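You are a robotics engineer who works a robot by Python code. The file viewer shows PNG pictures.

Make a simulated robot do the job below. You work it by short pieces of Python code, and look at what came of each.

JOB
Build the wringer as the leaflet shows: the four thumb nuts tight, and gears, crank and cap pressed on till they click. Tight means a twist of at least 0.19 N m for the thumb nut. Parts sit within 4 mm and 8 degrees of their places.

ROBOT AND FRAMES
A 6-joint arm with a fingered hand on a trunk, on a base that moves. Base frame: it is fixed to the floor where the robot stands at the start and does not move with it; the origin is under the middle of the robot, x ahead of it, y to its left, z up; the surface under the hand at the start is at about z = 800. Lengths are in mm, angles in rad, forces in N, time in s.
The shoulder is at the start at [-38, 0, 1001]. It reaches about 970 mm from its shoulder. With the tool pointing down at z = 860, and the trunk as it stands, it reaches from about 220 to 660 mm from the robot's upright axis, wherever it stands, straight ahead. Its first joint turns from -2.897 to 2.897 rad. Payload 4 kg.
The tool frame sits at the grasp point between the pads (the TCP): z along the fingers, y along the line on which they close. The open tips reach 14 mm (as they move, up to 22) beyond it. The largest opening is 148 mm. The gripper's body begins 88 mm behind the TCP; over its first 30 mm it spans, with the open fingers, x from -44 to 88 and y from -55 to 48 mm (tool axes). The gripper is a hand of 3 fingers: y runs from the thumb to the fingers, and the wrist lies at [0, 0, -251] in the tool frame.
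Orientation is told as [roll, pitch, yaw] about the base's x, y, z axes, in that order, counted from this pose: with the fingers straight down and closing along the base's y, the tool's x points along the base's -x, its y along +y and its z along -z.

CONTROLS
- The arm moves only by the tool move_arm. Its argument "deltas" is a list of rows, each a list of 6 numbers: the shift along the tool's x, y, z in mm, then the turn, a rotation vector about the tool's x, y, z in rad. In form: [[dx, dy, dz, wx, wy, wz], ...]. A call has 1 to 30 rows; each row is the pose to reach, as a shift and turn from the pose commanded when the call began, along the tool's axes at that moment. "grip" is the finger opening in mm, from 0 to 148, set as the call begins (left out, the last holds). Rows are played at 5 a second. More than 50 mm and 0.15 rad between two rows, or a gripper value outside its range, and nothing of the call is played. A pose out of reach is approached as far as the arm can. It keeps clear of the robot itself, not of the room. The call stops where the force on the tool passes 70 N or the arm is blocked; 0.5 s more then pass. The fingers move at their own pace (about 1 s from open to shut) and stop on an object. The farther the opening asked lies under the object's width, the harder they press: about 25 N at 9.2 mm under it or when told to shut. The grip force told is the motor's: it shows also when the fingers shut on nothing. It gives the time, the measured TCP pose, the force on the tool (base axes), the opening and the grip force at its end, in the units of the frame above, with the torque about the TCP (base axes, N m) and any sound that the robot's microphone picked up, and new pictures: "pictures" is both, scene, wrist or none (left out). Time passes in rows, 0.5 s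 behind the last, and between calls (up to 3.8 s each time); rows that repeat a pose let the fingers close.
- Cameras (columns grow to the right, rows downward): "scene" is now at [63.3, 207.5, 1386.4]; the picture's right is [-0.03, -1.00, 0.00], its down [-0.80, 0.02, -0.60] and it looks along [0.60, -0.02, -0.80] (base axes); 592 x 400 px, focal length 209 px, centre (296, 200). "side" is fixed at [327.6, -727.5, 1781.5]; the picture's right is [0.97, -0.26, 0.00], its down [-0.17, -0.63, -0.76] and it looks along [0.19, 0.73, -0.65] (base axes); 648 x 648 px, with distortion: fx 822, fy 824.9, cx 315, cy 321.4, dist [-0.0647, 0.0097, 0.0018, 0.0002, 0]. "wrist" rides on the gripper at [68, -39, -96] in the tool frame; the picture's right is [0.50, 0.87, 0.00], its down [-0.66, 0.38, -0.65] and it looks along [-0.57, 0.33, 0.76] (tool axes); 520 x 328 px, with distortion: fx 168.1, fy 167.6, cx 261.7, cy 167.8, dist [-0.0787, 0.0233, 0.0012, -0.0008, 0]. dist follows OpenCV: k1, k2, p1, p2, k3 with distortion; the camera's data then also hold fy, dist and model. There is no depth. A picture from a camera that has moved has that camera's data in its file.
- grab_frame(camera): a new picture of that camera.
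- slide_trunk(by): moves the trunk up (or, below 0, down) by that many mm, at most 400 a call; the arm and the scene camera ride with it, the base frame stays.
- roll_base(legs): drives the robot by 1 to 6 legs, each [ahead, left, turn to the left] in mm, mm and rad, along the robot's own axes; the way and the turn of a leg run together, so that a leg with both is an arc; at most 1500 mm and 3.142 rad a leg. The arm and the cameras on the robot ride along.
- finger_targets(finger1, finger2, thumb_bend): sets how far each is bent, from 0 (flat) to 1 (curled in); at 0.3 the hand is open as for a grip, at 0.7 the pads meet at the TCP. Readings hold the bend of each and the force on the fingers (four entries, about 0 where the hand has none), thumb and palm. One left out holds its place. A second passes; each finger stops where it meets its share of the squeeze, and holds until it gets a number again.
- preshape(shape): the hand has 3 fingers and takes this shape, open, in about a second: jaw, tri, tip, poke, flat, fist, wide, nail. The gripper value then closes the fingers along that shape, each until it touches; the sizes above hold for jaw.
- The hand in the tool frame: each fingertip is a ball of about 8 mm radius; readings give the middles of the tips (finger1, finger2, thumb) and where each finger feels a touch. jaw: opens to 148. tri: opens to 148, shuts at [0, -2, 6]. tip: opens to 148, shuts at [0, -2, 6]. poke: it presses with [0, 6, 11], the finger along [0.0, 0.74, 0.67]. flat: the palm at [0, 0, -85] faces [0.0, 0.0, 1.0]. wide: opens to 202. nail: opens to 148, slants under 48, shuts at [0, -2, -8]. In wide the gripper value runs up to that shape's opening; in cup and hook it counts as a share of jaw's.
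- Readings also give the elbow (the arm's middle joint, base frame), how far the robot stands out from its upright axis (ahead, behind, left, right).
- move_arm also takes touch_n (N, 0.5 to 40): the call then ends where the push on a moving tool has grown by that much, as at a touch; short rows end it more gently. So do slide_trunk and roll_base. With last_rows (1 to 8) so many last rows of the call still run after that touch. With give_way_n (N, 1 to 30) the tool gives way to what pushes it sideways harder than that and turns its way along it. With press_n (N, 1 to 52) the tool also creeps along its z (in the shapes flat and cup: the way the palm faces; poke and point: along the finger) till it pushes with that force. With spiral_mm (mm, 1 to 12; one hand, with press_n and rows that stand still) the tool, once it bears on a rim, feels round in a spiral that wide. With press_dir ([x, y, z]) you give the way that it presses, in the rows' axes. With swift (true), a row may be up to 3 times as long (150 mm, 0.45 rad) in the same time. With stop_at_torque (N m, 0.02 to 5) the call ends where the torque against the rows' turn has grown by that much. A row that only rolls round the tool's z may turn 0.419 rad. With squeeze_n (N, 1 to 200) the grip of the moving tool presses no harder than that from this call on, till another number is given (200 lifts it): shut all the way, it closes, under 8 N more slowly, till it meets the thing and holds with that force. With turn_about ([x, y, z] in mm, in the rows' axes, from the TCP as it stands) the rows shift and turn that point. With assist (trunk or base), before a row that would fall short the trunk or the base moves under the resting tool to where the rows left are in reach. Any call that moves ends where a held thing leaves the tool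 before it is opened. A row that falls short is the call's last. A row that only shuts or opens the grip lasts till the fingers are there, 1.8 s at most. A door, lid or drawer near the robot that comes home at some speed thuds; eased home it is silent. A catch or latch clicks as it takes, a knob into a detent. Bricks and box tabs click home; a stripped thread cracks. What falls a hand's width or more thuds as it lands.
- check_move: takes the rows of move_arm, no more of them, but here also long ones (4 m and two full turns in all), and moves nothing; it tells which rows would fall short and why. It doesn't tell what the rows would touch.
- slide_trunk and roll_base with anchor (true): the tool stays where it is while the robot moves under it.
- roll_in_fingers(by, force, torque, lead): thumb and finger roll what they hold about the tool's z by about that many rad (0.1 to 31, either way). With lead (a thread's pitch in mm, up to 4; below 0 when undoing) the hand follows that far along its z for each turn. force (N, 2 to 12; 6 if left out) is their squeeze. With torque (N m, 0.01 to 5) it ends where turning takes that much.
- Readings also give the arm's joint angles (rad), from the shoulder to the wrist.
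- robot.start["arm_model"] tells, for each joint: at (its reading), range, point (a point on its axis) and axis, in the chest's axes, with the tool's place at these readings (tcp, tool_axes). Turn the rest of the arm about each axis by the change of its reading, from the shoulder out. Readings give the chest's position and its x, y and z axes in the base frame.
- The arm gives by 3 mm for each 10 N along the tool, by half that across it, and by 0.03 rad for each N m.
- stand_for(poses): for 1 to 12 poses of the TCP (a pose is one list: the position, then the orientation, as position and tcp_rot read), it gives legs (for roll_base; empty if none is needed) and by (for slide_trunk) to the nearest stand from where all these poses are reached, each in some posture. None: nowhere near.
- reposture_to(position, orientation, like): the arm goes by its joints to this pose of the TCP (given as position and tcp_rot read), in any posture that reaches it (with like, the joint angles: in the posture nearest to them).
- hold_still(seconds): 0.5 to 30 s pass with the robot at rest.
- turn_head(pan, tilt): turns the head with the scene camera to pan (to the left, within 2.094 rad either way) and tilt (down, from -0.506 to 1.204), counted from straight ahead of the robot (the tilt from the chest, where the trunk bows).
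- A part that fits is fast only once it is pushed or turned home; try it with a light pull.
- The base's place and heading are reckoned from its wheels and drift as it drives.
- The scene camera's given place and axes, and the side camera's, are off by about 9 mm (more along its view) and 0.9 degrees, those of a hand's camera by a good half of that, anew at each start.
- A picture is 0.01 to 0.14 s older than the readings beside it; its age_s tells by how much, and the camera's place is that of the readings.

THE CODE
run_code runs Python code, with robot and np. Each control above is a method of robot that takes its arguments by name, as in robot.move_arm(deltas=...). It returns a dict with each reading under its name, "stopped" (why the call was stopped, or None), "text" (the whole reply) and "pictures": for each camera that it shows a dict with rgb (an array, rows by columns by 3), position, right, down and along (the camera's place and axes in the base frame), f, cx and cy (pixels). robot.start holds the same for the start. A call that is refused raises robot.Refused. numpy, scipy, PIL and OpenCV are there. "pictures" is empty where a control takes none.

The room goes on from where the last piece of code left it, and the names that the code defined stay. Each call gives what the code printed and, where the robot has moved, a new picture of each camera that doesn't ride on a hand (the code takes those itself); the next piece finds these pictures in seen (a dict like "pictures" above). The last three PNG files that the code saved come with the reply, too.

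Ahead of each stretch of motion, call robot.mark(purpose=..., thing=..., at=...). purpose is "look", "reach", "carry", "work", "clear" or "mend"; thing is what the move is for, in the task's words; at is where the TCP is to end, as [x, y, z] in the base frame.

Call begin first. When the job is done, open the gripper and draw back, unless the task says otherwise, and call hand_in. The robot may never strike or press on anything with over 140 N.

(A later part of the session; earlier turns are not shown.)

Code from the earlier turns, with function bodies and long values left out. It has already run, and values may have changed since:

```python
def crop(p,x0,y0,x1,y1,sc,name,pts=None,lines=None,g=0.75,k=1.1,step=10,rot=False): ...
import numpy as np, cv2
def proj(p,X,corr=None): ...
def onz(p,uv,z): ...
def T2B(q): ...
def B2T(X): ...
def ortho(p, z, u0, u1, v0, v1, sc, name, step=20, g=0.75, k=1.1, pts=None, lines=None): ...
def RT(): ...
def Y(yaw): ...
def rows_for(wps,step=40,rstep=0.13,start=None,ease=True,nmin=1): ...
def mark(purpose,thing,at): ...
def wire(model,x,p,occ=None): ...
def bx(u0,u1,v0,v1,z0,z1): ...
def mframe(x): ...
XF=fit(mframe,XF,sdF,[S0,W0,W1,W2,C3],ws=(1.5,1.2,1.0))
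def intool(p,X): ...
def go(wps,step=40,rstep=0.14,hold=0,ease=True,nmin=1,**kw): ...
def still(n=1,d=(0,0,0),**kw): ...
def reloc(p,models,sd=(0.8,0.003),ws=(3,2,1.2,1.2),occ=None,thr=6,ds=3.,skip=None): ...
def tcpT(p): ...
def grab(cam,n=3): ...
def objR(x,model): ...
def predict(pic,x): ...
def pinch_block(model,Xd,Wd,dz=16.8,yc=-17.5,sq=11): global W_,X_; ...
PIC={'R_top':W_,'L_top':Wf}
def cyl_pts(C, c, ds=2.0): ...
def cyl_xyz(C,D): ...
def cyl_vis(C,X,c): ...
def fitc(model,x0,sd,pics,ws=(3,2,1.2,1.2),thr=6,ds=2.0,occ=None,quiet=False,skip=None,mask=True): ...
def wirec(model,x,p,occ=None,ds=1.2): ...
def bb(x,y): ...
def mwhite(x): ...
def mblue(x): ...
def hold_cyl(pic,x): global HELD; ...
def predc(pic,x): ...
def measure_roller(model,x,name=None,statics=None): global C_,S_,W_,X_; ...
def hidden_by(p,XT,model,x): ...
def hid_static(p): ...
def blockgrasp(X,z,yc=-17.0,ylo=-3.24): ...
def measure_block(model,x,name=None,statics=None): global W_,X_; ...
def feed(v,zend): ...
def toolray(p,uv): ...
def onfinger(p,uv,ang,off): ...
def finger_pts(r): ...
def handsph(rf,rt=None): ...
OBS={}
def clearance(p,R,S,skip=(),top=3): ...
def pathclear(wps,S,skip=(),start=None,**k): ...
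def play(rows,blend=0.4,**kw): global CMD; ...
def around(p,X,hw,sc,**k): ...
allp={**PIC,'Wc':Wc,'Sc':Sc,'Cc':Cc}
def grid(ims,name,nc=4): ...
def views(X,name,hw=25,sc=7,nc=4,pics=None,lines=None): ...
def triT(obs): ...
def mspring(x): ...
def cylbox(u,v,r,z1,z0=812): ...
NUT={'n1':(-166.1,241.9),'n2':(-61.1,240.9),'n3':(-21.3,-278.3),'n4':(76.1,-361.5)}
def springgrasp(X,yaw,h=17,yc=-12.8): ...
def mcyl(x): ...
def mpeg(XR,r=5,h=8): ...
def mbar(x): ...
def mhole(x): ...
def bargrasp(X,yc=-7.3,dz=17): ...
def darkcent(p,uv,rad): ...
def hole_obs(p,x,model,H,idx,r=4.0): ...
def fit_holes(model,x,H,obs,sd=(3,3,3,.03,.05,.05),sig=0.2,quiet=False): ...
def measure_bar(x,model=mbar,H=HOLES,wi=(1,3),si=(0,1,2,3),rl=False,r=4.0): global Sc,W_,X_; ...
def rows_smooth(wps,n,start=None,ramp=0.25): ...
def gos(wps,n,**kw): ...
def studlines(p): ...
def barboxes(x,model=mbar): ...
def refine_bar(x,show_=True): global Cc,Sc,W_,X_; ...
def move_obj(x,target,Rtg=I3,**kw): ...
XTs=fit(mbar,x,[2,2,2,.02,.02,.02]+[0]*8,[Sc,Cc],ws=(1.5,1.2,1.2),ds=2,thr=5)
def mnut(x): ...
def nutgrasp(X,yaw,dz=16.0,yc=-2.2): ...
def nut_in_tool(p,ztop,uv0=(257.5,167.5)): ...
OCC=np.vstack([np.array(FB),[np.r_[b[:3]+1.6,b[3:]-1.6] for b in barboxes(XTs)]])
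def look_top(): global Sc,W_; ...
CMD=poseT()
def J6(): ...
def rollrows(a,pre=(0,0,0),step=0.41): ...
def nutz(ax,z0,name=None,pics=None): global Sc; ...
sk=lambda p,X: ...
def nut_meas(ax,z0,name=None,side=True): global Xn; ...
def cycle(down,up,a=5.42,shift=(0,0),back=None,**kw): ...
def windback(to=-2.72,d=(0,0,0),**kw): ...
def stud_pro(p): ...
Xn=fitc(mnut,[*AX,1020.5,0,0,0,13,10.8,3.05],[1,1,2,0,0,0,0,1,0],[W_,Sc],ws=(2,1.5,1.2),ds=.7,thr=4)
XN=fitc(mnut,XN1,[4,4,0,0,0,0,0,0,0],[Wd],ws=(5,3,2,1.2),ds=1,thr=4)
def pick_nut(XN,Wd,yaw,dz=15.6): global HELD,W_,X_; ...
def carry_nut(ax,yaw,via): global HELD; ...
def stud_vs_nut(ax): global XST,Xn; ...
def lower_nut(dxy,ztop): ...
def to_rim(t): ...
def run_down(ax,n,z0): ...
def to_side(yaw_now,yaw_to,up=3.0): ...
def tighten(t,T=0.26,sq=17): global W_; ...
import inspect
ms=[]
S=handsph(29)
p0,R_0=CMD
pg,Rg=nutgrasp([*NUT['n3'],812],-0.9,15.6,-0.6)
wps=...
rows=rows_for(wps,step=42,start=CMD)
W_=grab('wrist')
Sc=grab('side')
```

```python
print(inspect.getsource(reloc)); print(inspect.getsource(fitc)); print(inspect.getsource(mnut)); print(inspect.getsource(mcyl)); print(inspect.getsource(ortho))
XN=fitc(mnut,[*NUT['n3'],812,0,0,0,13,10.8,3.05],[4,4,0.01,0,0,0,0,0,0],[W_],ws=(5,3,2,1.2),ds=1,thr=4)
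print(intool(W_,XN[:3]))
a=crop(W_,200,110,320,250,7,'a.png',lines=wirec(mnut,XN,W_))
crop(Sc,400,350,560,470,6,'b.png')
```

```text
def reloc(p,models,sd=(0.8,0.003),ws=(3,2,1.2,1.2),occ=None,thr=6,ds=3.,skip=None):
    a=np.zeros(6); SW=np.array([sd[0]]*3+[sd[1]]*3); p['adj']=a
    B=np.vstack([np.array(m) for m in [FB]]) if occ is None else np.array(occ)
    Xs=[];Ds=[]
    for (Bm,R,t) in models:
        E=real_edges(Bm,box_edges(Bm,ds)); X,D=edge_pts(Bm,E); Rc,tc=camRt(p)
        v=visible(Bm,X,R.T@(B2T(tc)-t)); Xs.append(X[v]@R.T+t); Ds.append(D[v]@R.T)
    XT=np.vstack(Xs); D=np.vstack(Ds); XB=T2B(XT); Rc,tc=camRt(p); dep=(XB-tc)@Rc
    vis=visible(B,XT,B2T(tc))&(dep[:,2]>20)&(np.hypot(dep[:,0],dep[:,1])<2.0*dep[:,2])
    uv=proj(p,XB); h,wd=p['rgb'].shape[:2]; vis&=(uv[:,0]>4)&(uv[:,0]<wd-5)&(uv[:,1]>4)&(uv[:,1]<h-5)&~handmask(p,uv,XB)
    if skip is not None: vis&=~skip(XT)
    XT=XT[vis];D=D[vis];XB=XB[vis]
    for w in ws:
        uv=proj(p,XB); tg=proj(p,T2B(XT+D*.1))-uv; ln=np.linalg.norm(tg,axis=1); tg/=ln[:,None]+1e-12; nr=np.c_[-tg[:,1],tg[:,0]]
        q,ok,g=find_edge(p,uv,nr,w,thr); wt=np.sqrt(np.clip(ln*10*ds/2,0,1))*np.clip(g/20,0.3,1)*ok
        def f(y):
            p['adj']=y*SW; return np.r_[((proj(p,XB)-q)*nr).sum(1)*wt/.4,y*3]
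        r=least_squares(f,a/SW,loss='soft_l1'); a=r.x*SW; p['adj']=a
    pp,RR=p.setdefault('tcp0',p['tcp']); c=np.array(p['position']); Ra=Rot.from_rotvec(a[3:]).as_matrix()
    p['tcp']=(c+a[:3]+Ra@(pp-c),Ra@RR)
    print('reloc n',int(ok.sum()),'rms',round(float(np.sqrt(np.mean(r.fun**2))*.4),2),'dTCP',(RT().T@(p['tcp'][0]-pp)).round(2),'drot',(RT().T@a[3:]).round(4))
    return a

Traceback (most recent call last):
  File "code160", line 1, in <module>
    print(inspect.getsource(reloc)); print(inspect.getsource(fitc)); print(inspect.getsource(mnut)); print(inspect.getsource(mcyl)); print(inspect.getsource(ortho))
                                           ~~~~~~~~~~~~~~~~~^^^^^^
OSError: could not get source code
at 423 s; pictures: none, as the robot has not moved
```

```python
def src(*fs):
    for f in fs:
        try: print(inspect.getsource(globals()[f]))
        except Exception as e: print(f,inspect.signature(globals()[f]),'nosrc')
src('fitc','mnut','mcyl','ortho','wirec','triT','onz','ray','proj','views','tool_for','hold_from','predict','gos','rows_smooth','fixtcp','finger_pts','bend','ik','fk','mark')
XN=fitc(mnut,[*NUT['n3'],812,0,0,0,13,10.8,3.05],[4,4,0.01,0,0,0,0,0,0],[W_],ws=(5,3,2,1.2),ds=1,thr=4)
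print(intool(W_,XN[:3]))
a=crop(W_,200,110,320,250,7,'a.png',lines=wirec(mnut,XN,W_))
crop(Sc,400,350,560,470,6,'b.png')
```

```text
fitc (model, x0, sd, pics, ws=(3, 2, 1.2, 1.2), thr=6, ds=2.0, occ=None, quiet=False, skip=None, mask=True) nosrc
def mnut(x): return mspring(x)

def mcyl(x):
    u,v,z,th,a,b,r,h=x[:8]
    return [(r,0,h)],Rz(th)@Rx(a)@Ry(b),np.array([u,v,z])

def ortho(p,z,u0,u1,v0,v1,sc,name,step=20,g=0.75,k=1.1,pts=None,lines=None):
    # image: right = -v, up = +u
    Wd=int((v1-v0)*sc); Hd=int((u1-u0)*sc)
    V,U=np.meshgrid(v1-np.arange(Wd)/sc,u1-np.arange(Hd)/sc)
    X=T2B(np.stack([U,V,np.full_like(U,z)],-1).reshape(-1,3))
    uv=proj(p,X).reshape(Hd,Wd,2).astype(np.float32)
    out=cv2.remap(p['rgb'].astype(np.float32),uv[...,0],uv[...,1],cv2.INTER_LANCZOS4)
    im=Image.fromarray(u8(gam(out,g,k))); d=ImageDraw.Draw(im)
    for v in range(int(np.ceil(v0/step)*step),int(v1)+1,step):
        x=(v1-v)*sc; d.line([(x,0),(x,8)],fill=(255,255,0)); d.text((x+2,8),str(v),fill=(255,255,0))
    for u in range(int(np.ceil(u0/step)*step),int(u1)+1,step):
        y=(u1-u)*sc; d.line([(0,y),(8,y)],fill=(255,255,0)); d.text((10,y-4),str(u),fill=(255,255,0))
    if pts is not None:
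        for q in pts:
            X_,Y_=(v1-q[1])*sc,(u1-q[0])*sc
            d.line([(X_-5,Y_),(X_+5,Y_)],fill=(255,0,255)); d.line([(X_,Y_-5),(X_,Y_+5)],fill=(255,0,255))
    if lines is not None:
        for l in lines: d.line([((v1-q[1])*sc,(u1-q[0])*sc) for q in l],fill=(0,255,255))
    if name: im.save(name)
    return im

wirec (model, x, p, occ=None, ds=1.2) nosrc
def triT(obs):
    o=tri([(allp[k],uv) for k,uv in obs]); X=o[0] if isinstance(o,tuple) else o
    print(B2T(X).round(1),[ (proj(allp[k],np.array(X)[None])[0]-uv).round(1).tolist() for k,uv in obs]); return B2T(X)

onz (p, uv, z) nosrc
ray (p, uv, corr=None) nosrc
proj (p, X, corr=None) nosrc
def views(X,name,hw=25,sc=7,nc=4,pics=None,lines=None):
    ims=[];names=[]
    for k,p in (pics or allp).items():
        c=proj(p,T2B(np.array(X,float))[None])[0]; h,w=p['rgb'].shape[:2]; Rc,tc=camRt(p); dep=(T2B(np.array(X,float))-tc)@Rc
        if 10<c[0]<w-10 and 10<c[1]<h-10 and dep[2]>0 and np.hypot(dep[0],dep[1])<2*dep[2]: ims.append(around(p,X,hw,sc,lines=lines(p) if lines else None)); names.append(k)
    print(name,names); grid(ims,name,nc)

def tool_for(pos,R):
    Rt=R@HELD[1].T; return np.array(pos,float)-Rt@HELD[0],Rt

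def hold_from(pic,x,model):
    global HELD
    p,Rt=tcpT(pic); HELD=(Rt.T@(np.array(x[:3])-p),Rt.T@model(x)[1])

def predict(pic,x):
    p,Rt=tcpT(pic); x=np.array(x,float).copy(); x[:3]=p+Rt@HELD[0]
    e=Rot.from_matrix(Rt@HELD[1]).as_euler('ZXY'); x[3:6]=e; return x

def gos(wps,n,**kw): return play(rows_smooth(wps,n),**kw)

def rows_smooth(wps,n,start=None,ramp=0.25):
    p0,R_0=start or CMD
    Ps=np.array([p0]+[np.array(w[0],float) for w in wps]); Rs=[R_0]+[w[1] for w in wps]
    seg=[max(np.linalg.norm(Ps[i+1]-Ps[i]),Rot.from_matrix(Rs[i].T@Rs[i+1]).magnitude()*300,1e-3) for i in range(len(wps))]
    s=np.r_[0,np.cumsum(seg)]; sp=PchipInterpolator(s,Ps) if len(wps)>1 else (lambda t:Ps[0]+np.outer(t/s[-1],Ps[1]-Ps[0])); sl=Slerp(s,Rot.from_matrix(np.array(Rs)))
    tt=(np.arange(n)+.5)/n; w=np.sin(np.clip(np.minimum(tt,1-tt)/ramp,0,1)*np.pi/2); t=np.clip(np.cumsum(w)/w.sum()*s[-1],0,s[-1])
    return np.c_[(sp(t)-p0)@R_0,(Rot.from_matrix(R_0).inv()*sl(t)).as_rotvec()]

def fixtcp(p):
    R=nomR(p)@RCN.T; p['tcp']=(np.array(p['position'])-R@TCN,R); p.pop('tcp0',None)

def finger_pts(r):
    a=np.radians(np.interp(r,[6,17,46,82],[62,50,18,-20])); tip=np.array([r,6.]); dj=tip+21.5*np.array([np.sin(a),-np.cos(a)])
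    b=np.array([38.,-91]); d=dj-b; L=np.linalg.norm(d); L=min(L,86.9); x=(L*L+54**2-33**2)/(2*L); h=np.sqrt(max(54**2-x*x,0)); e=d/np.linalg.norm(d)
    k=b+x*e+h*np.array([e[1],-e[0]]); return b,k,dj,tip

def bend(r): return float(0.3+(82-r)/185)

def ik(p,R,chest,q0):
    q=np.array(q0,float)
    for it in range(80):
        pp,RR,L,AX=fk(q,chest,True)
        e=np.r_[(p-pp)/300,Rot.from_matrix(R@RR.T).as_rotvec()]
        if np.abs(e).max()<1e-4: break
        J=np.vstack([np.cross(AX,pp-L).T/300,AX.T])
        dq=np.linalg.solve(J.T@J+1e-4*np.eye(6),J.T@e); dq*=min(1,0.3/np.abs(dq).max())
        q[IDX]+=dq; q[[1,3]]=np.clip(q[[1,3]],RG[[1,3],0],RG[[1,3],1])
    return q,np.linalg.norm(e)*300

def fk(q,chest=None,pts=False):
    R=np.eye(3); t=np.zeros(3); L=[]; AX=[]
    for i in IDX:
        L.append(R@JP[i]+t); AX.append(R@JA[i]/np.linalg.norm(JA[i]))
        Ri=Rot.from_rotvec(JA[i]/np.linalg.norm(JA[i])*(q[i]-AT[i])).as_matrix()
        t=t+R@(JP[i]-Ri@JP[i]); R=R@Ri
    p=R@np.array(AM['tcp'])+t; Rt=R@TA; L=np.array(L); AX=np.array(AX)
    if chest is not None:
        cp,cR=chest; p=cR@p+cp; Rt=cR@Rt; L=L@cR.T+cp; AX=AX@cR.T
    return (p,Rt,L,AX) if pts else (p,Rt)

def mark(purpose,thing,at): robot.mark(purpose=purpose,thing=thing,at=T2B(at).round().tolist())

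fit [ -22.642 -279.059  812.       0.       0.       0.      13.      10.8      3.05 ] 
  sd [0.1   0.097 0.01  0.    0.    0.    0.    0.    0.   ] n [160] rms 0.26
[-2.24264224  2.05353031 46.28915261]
at 423 s; pictures: a.png, b.png
```

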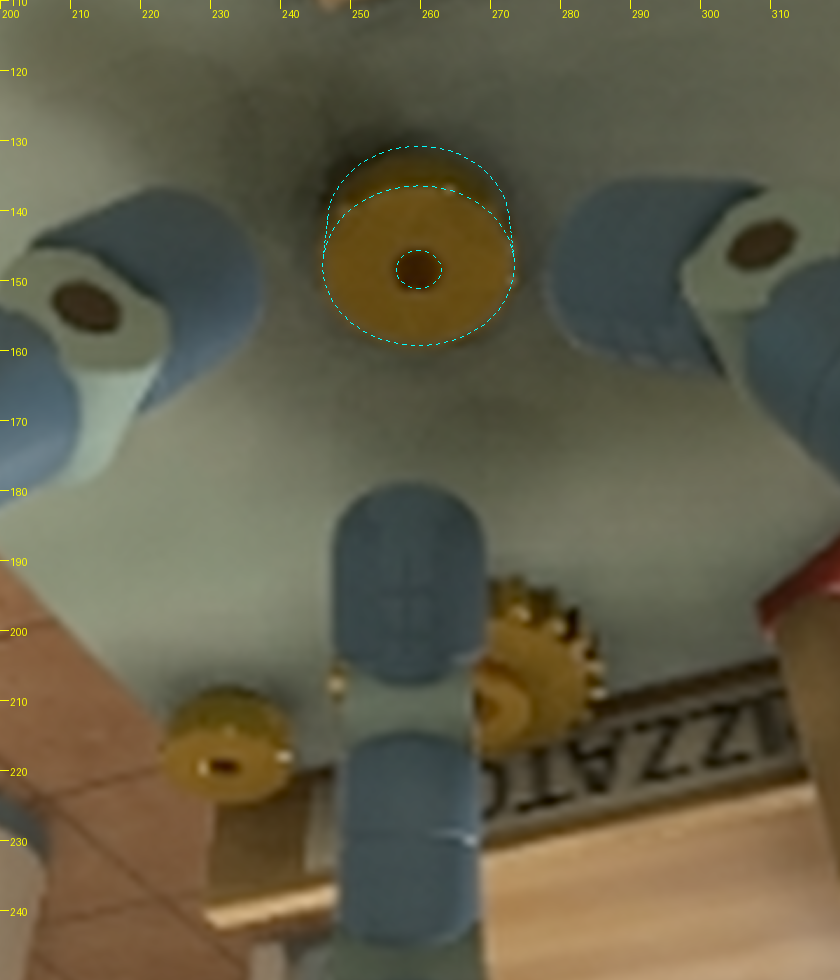

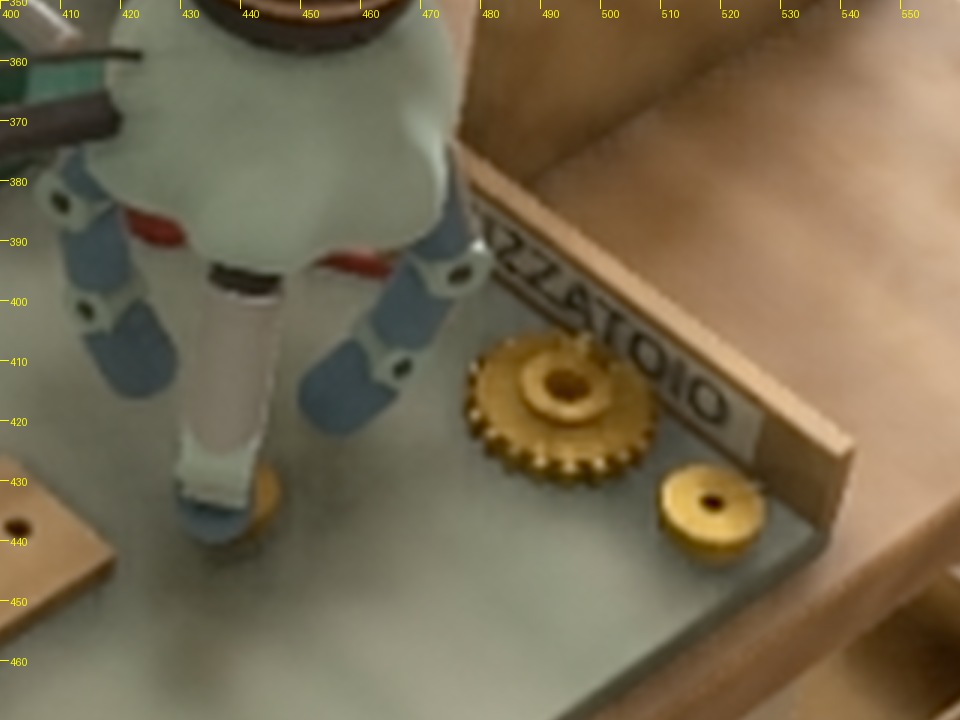

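```python
reloc(Sc,[mframe(XF),mbar(XTs)],ws=(1.5,1.2),skip=hid_static(Sc),occ=OCC)
allp['n3_hover']=W_; allp['side_n3']=Sc
def onT(p,uv,z): return B2T(onz(p,uv,z))
for nm,p,uv,z in [('n4 hole W',W_,(231.8,219.3),822.8),('n4 hole S',Sc,(518.8,433.5),822.8),('wall foot W',W_,(290,209),812),('wall foot W2',W_,(310,203.7),812),('wall foot W3',W_,(245,219.5),812),('wall foot S',Sc,(536,438.5),812),('wall foot S2',Sc,(482,397),812),('gear hole S',Sc,(494.3,414),828),('gear hole W',W_,(269,211),828)]:
    print(nm,onT(p,uv,z).round(1))
triT([('n3_hover',(231.8,219.3)),('side_n3',(518.8,433.5))])
triT([('n3_hover',(229.3,239.8)),('side_n3',(538.3,426))])
triT([('n3_hover',(268.3,211)),('side_n3',(494.3,414))])
X4=fitc(mnut,[76,-361,812,0,0,0,13,10.8,3.05],[5,5,0.01,0,0,0,0,0,0],[Sc],ws=(4,3,2,1.2),ds=1,thr=4)
X4w=fitc(mnut,[*X4[:2],812,0,0,0,13,10.8,3.05],[5,5,0.01,0,0,0,0,0,0],[W_],ws=(4,3,2,1.2),ds=1,thr=4)
ortho(Sc,812,0,160,-420,-240,5,'a.png',step=10)
```

```text
reloc n 930 rms 0.3 dTCP [ 0.8   0.59 -0.28] drot [-0.0008 -0.0004 -0.0001]
n4 hole W [  73.  -362.5  822.8]
n4 hole S [  77.5 -360.2  822.8]
wall foot W [  96.9 -282.2  812. ]
wall foot W2 [  96.3 -252.9  812. ]
wall foot W3 [  95.7 -353.5  812. ]
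wall foot S [  99.9 -378.8  812. ]
wall foot S2 [  99.2 -261.7  812. ]
gear hole S [  73.8 -310.2  828. ]
gear hole W [  67.8 -304.2  828. ]
[  74.1 -362.   823.9] [[0.6, 1.0], [-0.5, 1.2]]
[  98.5 -378.   839.7] [[0.4, 0.6], [-0.2, 0.7]]
[  77.  -307.8  822. ] [[0.4, 0.6], [-0.3, 0.8]]
fit [  77.218 -360.544  812.       0.       0.       0.      13.      10.8      3.05 ] 
  sd [0.194 0.173 0.01  0.    0.    0.    0.    0.    0.   ] n [163] rms 0.19
fit [  73.881 -362.529  812.       0.       0.       0.      13.      10.8      3.05 ] 
  sd [0.206 0.2   0.01  0.    0.    0.    0.    0.    0.   ] n [161] rms 0.18
at 423 s; pictures: a.png
```

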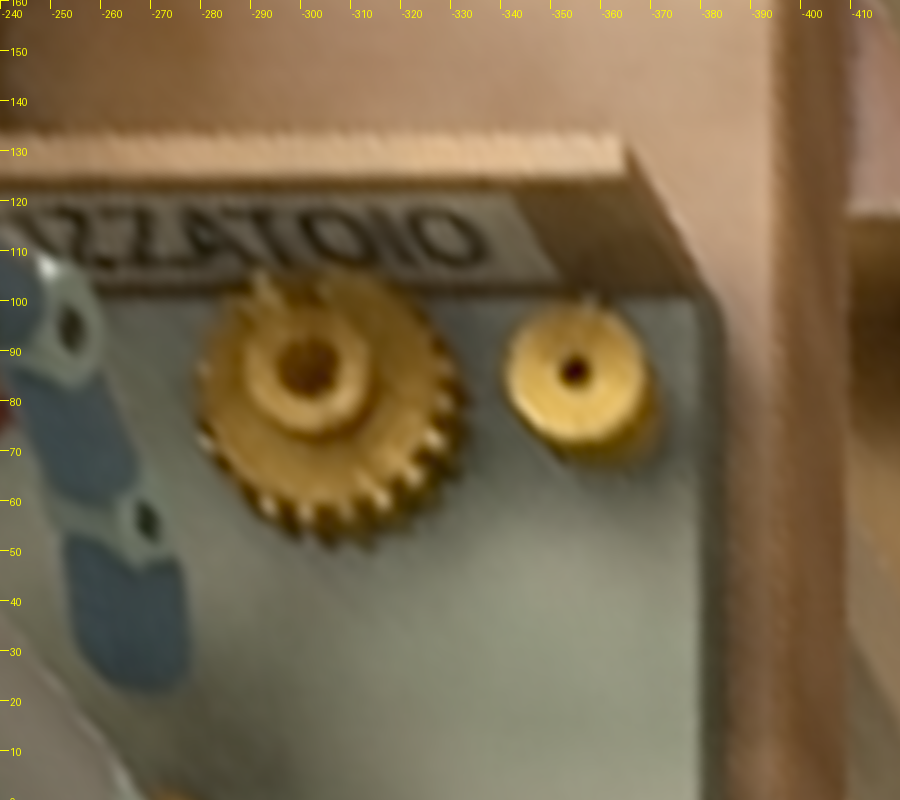

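```python
Wd=W_
ok=pick_nut(XN,Wd,-0.9); print(ok)
PIC['n3_low']=W_; allp['n3_low']=W_
crop(W_,0,0,520,328,2,'a.png')
```

```text
t 425.2 T [ -20.3 -279.3  828.7] rpy [-0.003 -0.003 -0.892] F [0.7 0.6 0.3] M [0.   0.01 0.  ] open 38.8 gf 0.2 stop None
   tips [[24.1, 12.8, 5.7], [-24.1, 13.2, 6.3], [0.1, -26.8, 6.0]] bend [0.6, 0.6, 0.59] ff [0.0, 0.1, 0.1, 0.1, 0.0, 0.2] q [ 0.32  0.5   1.56  0.08  0.9  -1.03]
    joints allow a turn about the tool's z of [4.014, -1.92]
nut in tool [-0.26887243 -0.51559129 16.36003658]
t 426.2 T [ -21.3 -279.4  826.4] rpy [-0.003 -0.003 -0.892] F [-0.2 -0.4 -0.5] M [-0.   -0.01 -0.01] open 25.6 gf 8.2 stop None
   tips [[16.3, 8.8, 5.2], [-15.7, 8.8, 5.5], [0.8, -18.0, 5.0]] bend [0.65, 0.65, 0.63] ff [5.9, 5.8, 0.0, 0.0, 5.6, 0.0] q [ 0.32  0.5   1.56  0.08  0.89 -1.03]
    mean force [-0.54, 0.33, 1.37]
    touch [[11.6, 6.2, 5.0], [-11.3, 6.2, 5.5], [0.1, -12.3, 4.5]]
    joints allow a turn about the tool's z of [4.014, -1.92]
[258.26286637 168.99327685] [-0.65731735 -0.13129392  3.        ]
True
at 426 s; pictures: scene, side, c.png, a.png
```

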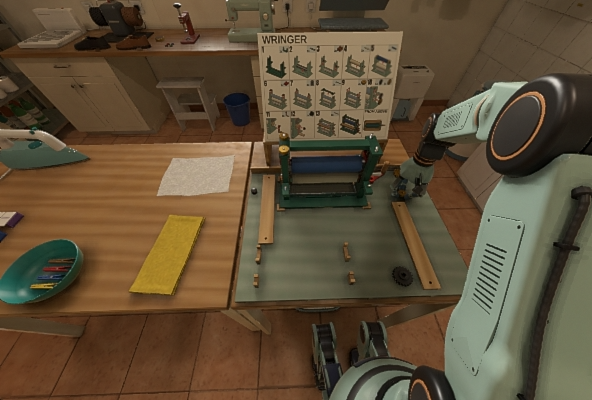

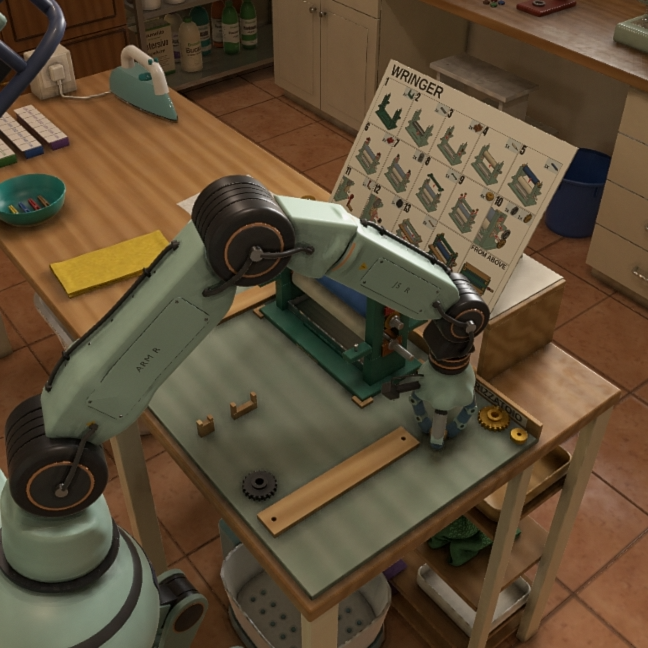

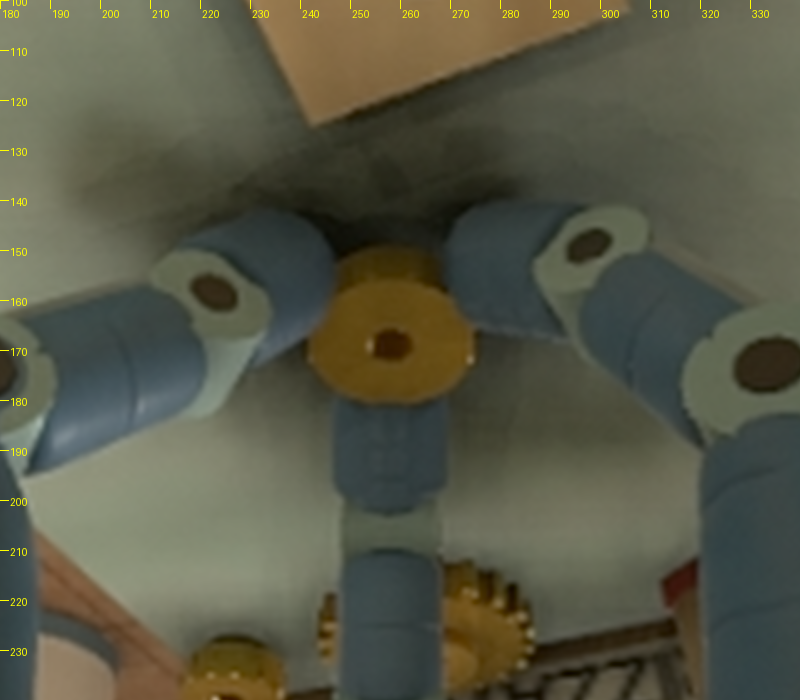

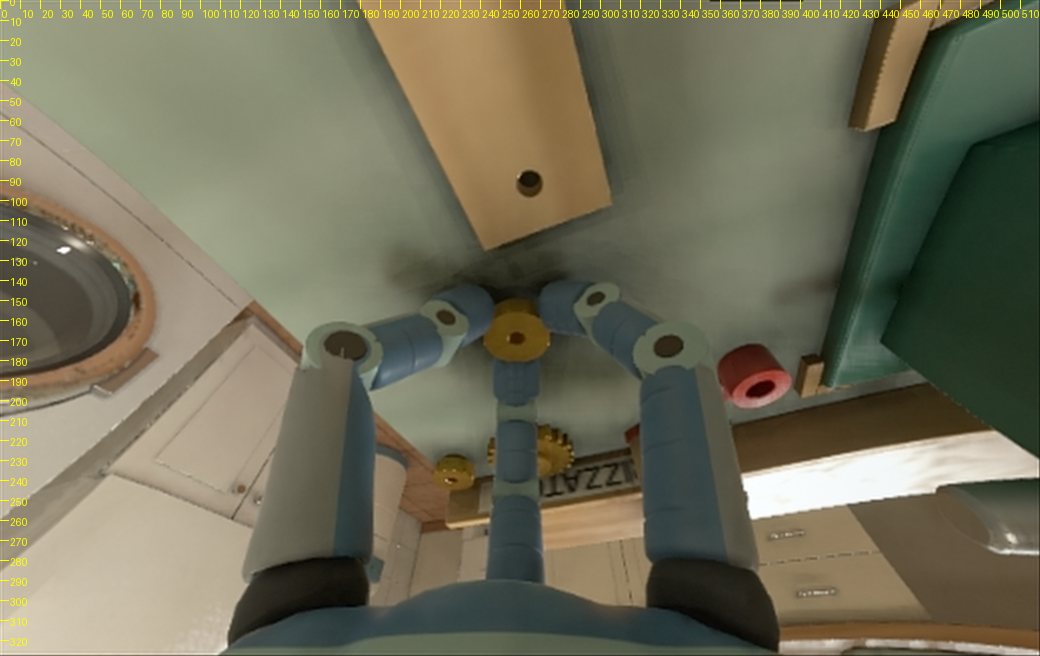

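```python
OBS['wall']=np.array(bx(98,110,-380,270,790,840))
ax=np.array([28.8,-124.8])
via=[([-15,-268,950],Y(-0.2)),([5,-215,1062],Y(0.6))]
r=carry_nut(ax,1.15,via)
xp=stud_vs_nut(ax); print(J6())
```

```text
(18, [(10.3, 'stud1-1', [28.0, -125.0, 1058.0]), (22.2, 'stud1-1', [22.0, -152.0, 1070.0]), (23.2, 'boardR', [-20.0, -279.0, 843.0])], (10.3, 'stud1-1', [28.0, -125.0, 1058.0]))
t 430.2 T [  28.4 -124.7 1057.7] rpy [ 0.002 -0.003  1.148] F [ 0.6  0.1 -0.2] M [0.   0.   0.02] open 25.9 gf 8.2 stop None
   tips [[17.1, 8.1, 5.3], [-16.1, 7.7, 5.2], [0.8, -18.0, 5.0]] bend [0.65, 0.65, 0.63] ff [5.2, 5.6, 0.0, 0.0, 5.9, 0.1] q [ 0.03  0.38  1.05  0.01  1.51 -2.74]
    touch [[11.9, 5.9, 4.4], [-10.7, 5.1, 5.1], [-0.7, -14.0, 5.3]]
    joints allow a turn about the tool's z of [5.76, -0.175]
reloc n 656 rms 0.38 dTCP [ 1.44 -0.75 -0.15] drot [-0.005   0.0023 -0.0014]
reloc n 1347 rms 0.31 dTCP [-0.13 -0.43  1.4 ] drot [-0.0012 -0.     -0.0004]
hole px [258.48378241 169.29735523]
fit [  29.471 -125.345 1019.       0.       0.       0.       2.9     14.5  ] 
  sd [0.139 0.218 0.    0.    0.    0.    0.    0.   ] n [71, 70] rms 0.17
pred [  28.4  -123.93 1045.36]
fit [  28.923 -123.837 1045.449    0.       0.016    0.01    13.      10.8      3.05 ] 
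  sd [0.155 0.347 0.348 0.    0.01  0.015 0.    0.    0.   ] n [78, 34] rms 0.27
[-0.72694626 -0.50363133 13.21355254]
-2.74
at 430 s; pictures: scene, side, a.png, b.png
```

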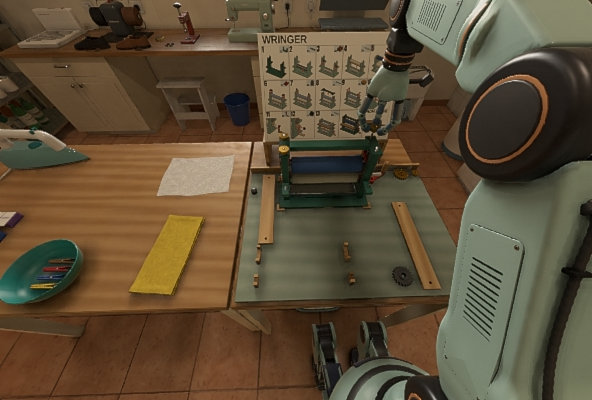

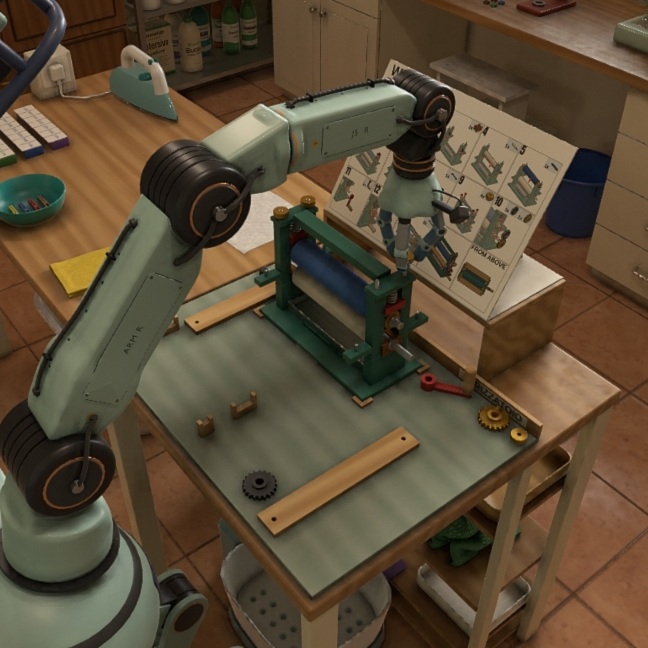

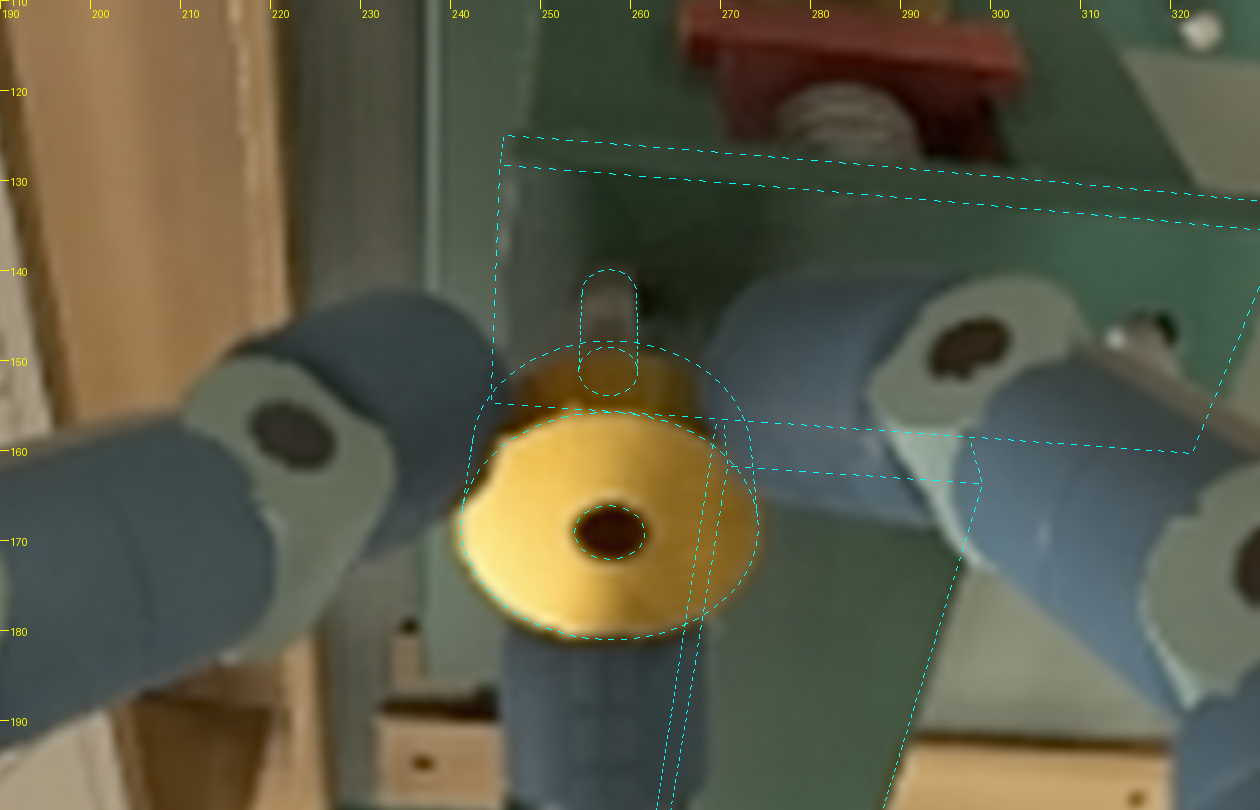

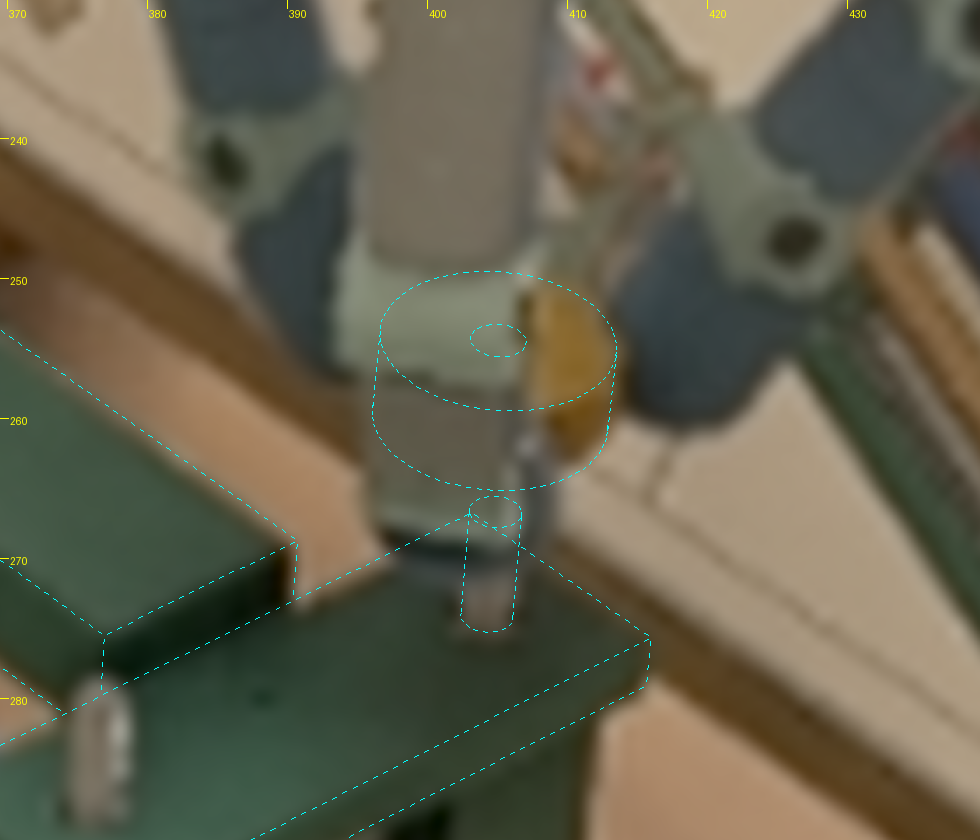

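```python
r=lower_nut(XST[:2]-(Xn[:2]+xp[:2])/2,(Xn[2]+xp[2])/2)
ax=XST[:2].copy()
t=nut_meas(ax,1026,'a.png',side=False)
c=proj(Sc,T2B(Xn[:3])[None])[0]
crop(Sc,c[0]-35,c[1]-30,c[0]+35,c[1]+30,14,'b.png',lines=wirec(mnut,Xn,Sc))
```

```text
t 431.7 T [  30.1 -125.  1047.7] rpy [-0.    -0.004  1.147] F [ 0.1  1.1 -0.6] M [ 0.02 -0.03  0.  ] open 26.0 gf 8.4 stop stopped in row 5: the force on the tool changed by as much as was asked; the commanded pose now lies on the row's line, as far along as the tool got
   tips [[16.8, 9.2, 4.5], [-16.1, 7.7, 5.2], [0.8, -18.0, 5.0]] bend [0.65, 0.65, 0.63] ff [5.5, 6.1, 0.0, 0.1, 5.7, 0.0] q [ 0.03  0.39  1.08  0.01  1.48 -2.74]
    touch [[12.2, 6.1, 5.0], [-11.1, 5.2, 5.1], [0.0, -11.9, 4.6]]
    joints allow a turn about the tool's z of [5.76, -0.175]
    stopped in row 5 the force on the tool changed by as much as was asked; the commanded pose now lies on the row's line, as far along as the tool got
reloc n 633 rms 0.39 dTCP [ 1.28  1.15 -0.12] drot [-0.0035  0.0023 -0.0014]
reloc n 1361 rms 0.33 dTCP [-0.19 -0.5   1.69] drot [-0.0014  0.0002 -0.0004]
nut [  29.25 -124.82 1025.13] in tool [-0.4  -0.07 22.87]
at 432 s; pictures: scene, side, a.png, b.png
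```

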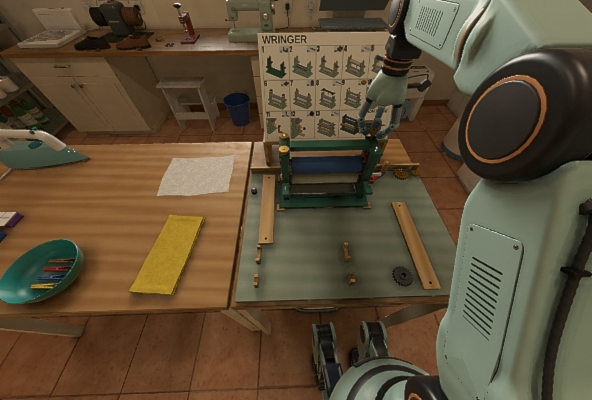

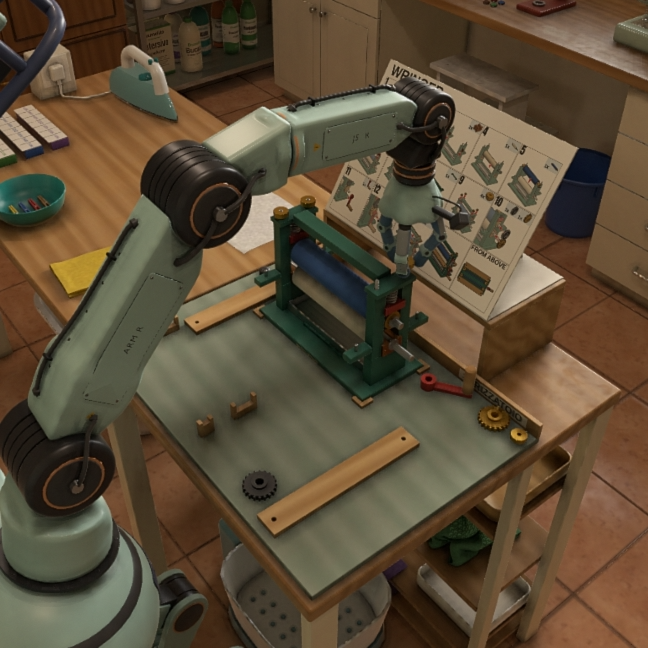

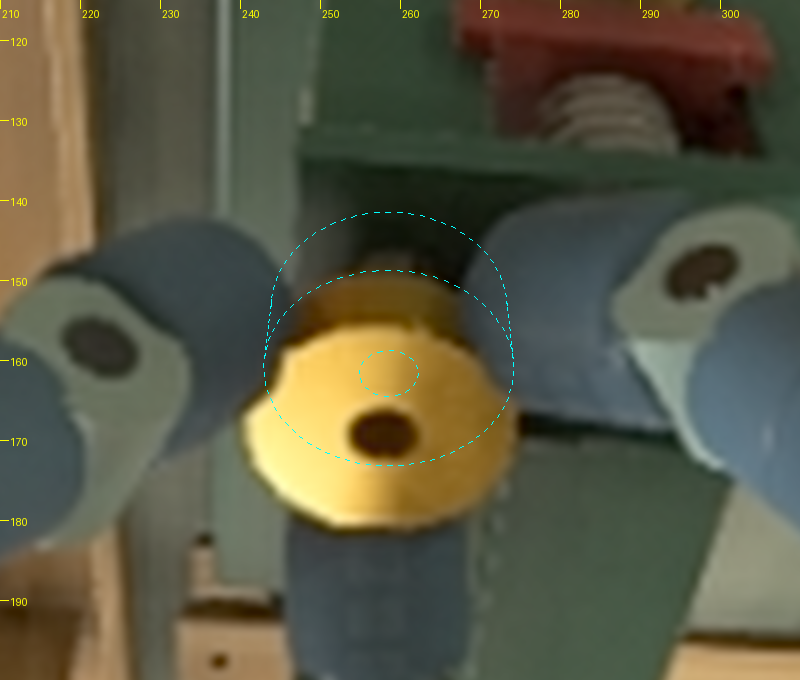

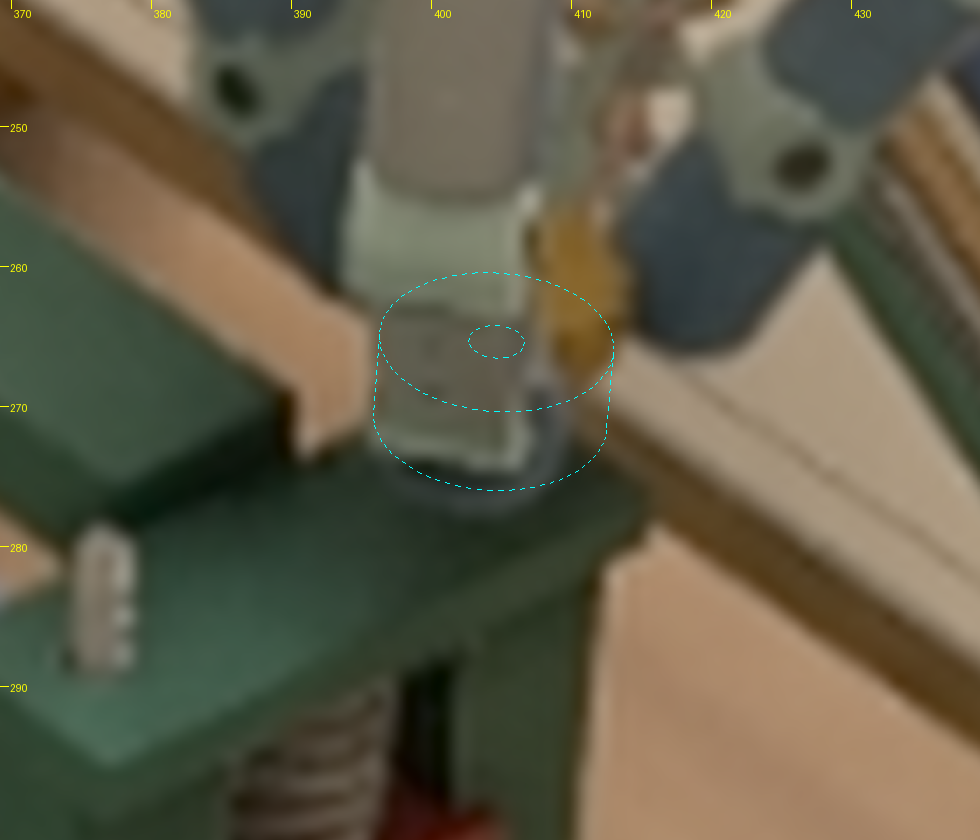

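```python
XST0=XST.copy()
c,Xt=nut_in_tool(W_,2.5); p,Rt=tcpT(W_); xp=np.r_[p+Rt@(Xt+[0,0,10.8]),0,0,0,13,10.8,3.05]; print('pred',xp[:3].round(2),c)
Xn=fitc(mnut,xp,[1,1,1.5,0,.02,.02,0,0,0],[W_,Sc],ws=(2,1.5,1.2),ds=1,thr=4); print(intool(W_,Xn[:3]))
Xn2=fitc(mnut,xp,[1.5,1.5,1.5,0,0,0,0,0,0],[W_],ws=(2,1.5,1.2),ds=.7,thr=4); print(intool(W_,Xn2[:3]))
XS2=fitc(mcyl,[-28.8,-124.8,1019,0,0,0,2.9,14.5],[1,1,0,0,0,0,0,1],[W_,Sc],ws=(2,1.5,1.2),ds=.7,thr=4,mask=False)
XS3=fitc(mcyl,[-28.8,-124.8,1019,0,0,0,2.9,14.5],[1,1,0,0,0,0,0,1],[Sc],ws=(2,1.5,1.2),ds=.7,thr=4,mask=False)
ln=lambda p:wirec(mnut,Xn,p)+wirec(mcyl,XST,p)+wirec(mcyl,XS2,p)+wire(mbar,XTs,p)
crop(W_,220,110,350,200,9,'a.png',lines=ln(W_)); c=proj(Sc,T2B(Xn[:3])[None])[0]
crop(Sc,c[0]-40,c[1]-25,c[0]+25,c[1]+40,14,'b.png',lines=ln(Sc))
print(CMD[0],tcpT(W_)[0],XTs)
```

```text
pred [  29.18 -124.58 1034.7 ] [258.59484117 169.48629254]
fit [  29.822 -124.006 1034.345    0.       0.029    0.012   13.      10.8      3.05 ] 
  sd [0.163 0.384 0.382 0.    0.011 0.016 0.    0.    0.   ] n [80, 35] rms 0.32
[-1.35823612 -0.23297556 13.65467655]
fit [  29.881 -124.404 1034.502    0.       0.       0.      13.      10.8      3.05 ] 
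  sd [0.13 0.48 0.54 0.   0.   0.   0.   0.   0.  ] n [116] rms 0.33
[-1.02027925 -0.45111108 13.49753016]
fit [ -28.937 -125.464 1019.       0.       0.       0.       2.9     16.813] 
  sd [0.164 0.189 0.    0.    0.    0.    0.    0.328] n [59, 86] rms 0.23
fit [ -27.57  -124.371 1019.       0.       0.       0.       2.9     14.614] 
  sd [0.469 0.486 0.    0.    0.    0.    0.    0.592] n [80] rms 0.12
[  30.09358858 -124.9922844  1047.7       ] [  29.09397423 -125.13935949 1048.00240294] [   0.47427997    0.26893983 1012.35852545    0.00237727    0.00210564    0.0008998    40.79130194  110.03173676  139.62649932    6.71734998   14.33865984  109.28797077    0.           14.35228771]
at 432 s; pictures: a.png, b.png
```

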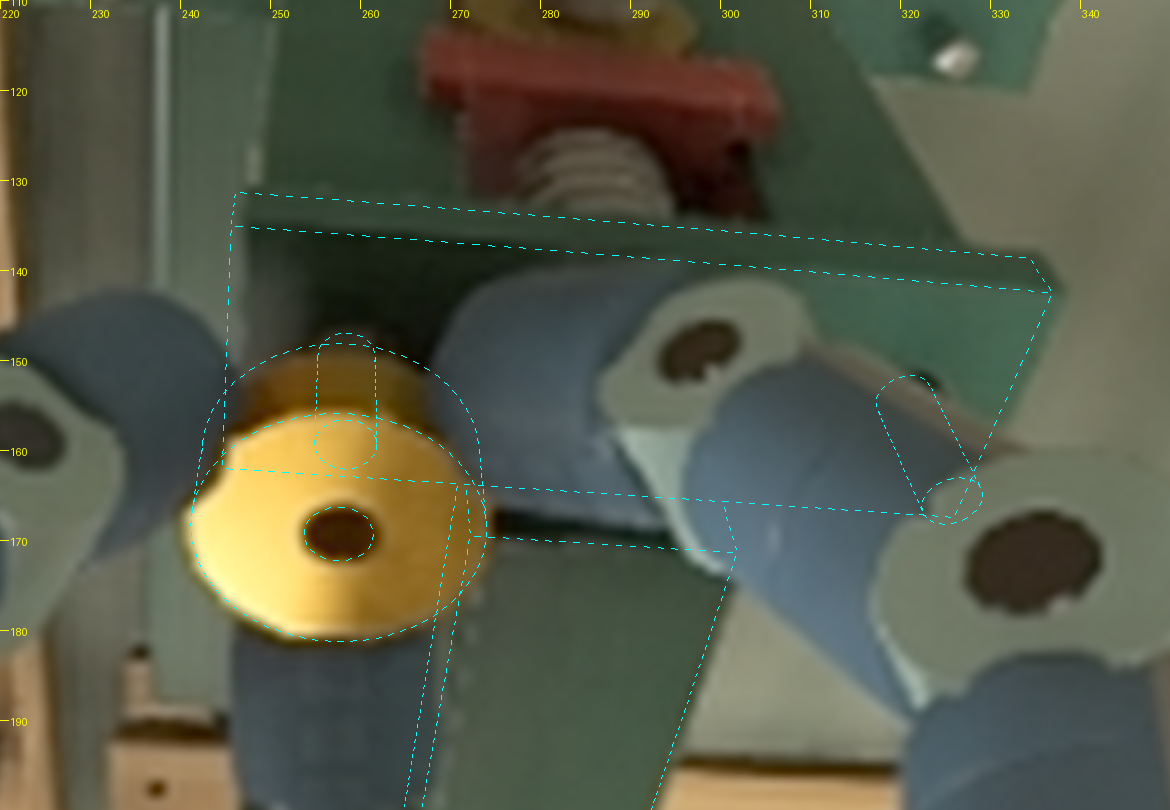

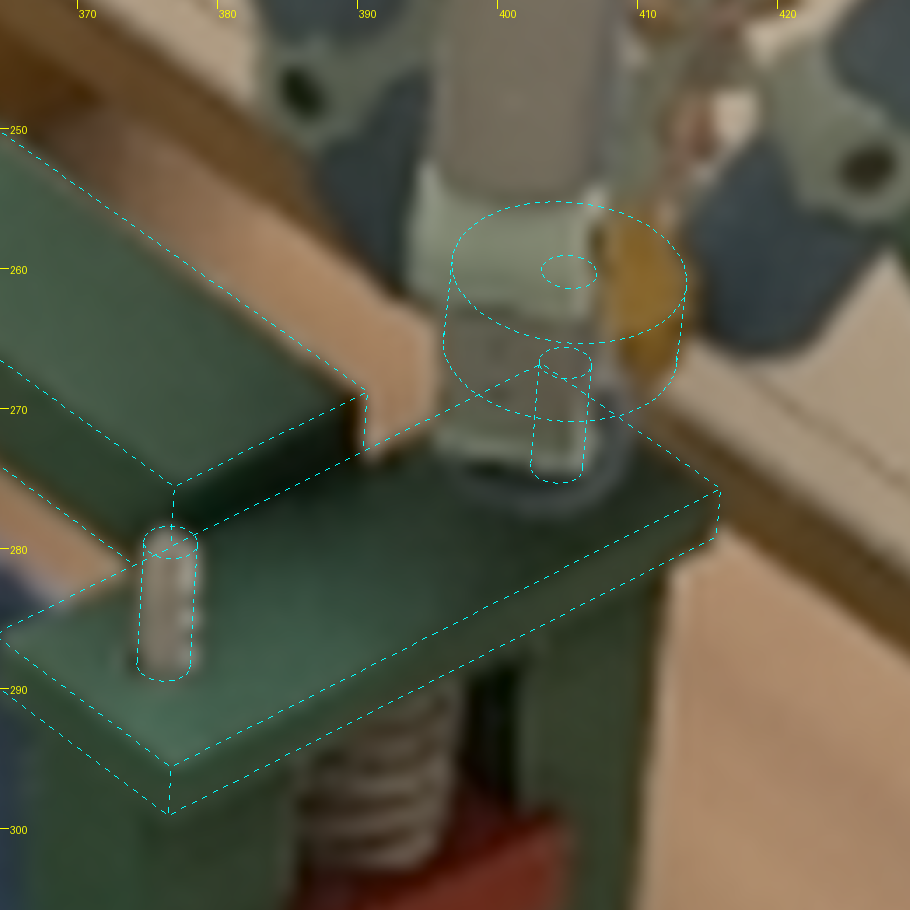

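```python
dxy=np.array([-0.5,-0.9])
ds=[0,1,2,3,4,5,6,7,8,9,10,11,12]
r=play([np.r_[CMD[1].T@np.array([*dxy,-d]),0,0,0] for d in ds],touch_n=3.5,blend=0)
look_top()
c,Xt=nut_in_tool(W_,2.5); p,Rt=tcpT(W_); xp=np.r_[p+Rt@(Xt+[0,0,10.8]),0,0,0,13,10.8,3.05]; print('pred',xp[:3].round(2),c)
Xn=fitc(mnut,xp,[1,1,1.5,0,.02,.02,0,0,0],[W_,Sc],ws=(2,1.5,1.2),ds=1,thr=4); print(intool(W_,Xn[:3]))
crop(W_,220,110,350,200,7,'a.png',lines=ln(W_))
```

```text
t 433.8 T [  28.5 -126.3 1043.4] rpy [ 0.002 -0.005  1.149] F [0.2 3.2 1.2] M [ 0.01 -0.01 -0.01] open 26.3 gf 7.6 stop stopped in row 8: the force on the tool changed by as much as was asked; the commanded pose now lies on the row's line, as far along as the tool got
   tips [[16.3, 8.9, 5.1], [-16.1, 7.7, 5.2], [0.8, -18.0, 5.0]] bend [0.65, 0.65, 0.63] ff [4.4, 7.1, 0.1, 0.1, 5.7, 0.0] q [ 0.04  0.38  1.1   0.01  1.46 -2.74]
    touch [[10.1, 5.9, 4.9], [-12.2, 4.8, 4.6], [0.5, -12.0, 4.0]]
    joints allow a turn about the tool's z of [5.76, -0.175]
    stopped in row 8 the force on the tool changed by as much as was asked; the commanded pose now lies on the row's line, as far along as the tool got
reloc n 648 rms 0.39 dTCP [ 1.23  1.22 -0.34] drot [-0.0042  0.002  -0.0022]
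reloc n 1343 rms 0.32 dTCP [-0.09 -0.35  1.56] drot [-0.0014  0.0002 -0.0004]
pred [  29.   -125.1  1030.84] [258.67745595 169.79727854]
fit [  29.647 -124.678 1031.137    0.       0.054    0.003   13.      10.8      3.05 ] 
  sd [0.154 0.37  0.362 0.    0.011 0.014 0.    0.    0.   ] n [80, 35] rms 0.28
[-1.47158049 -0.09079322 13.00597644]
at 434 s; pictures: scene, side, a.png
```

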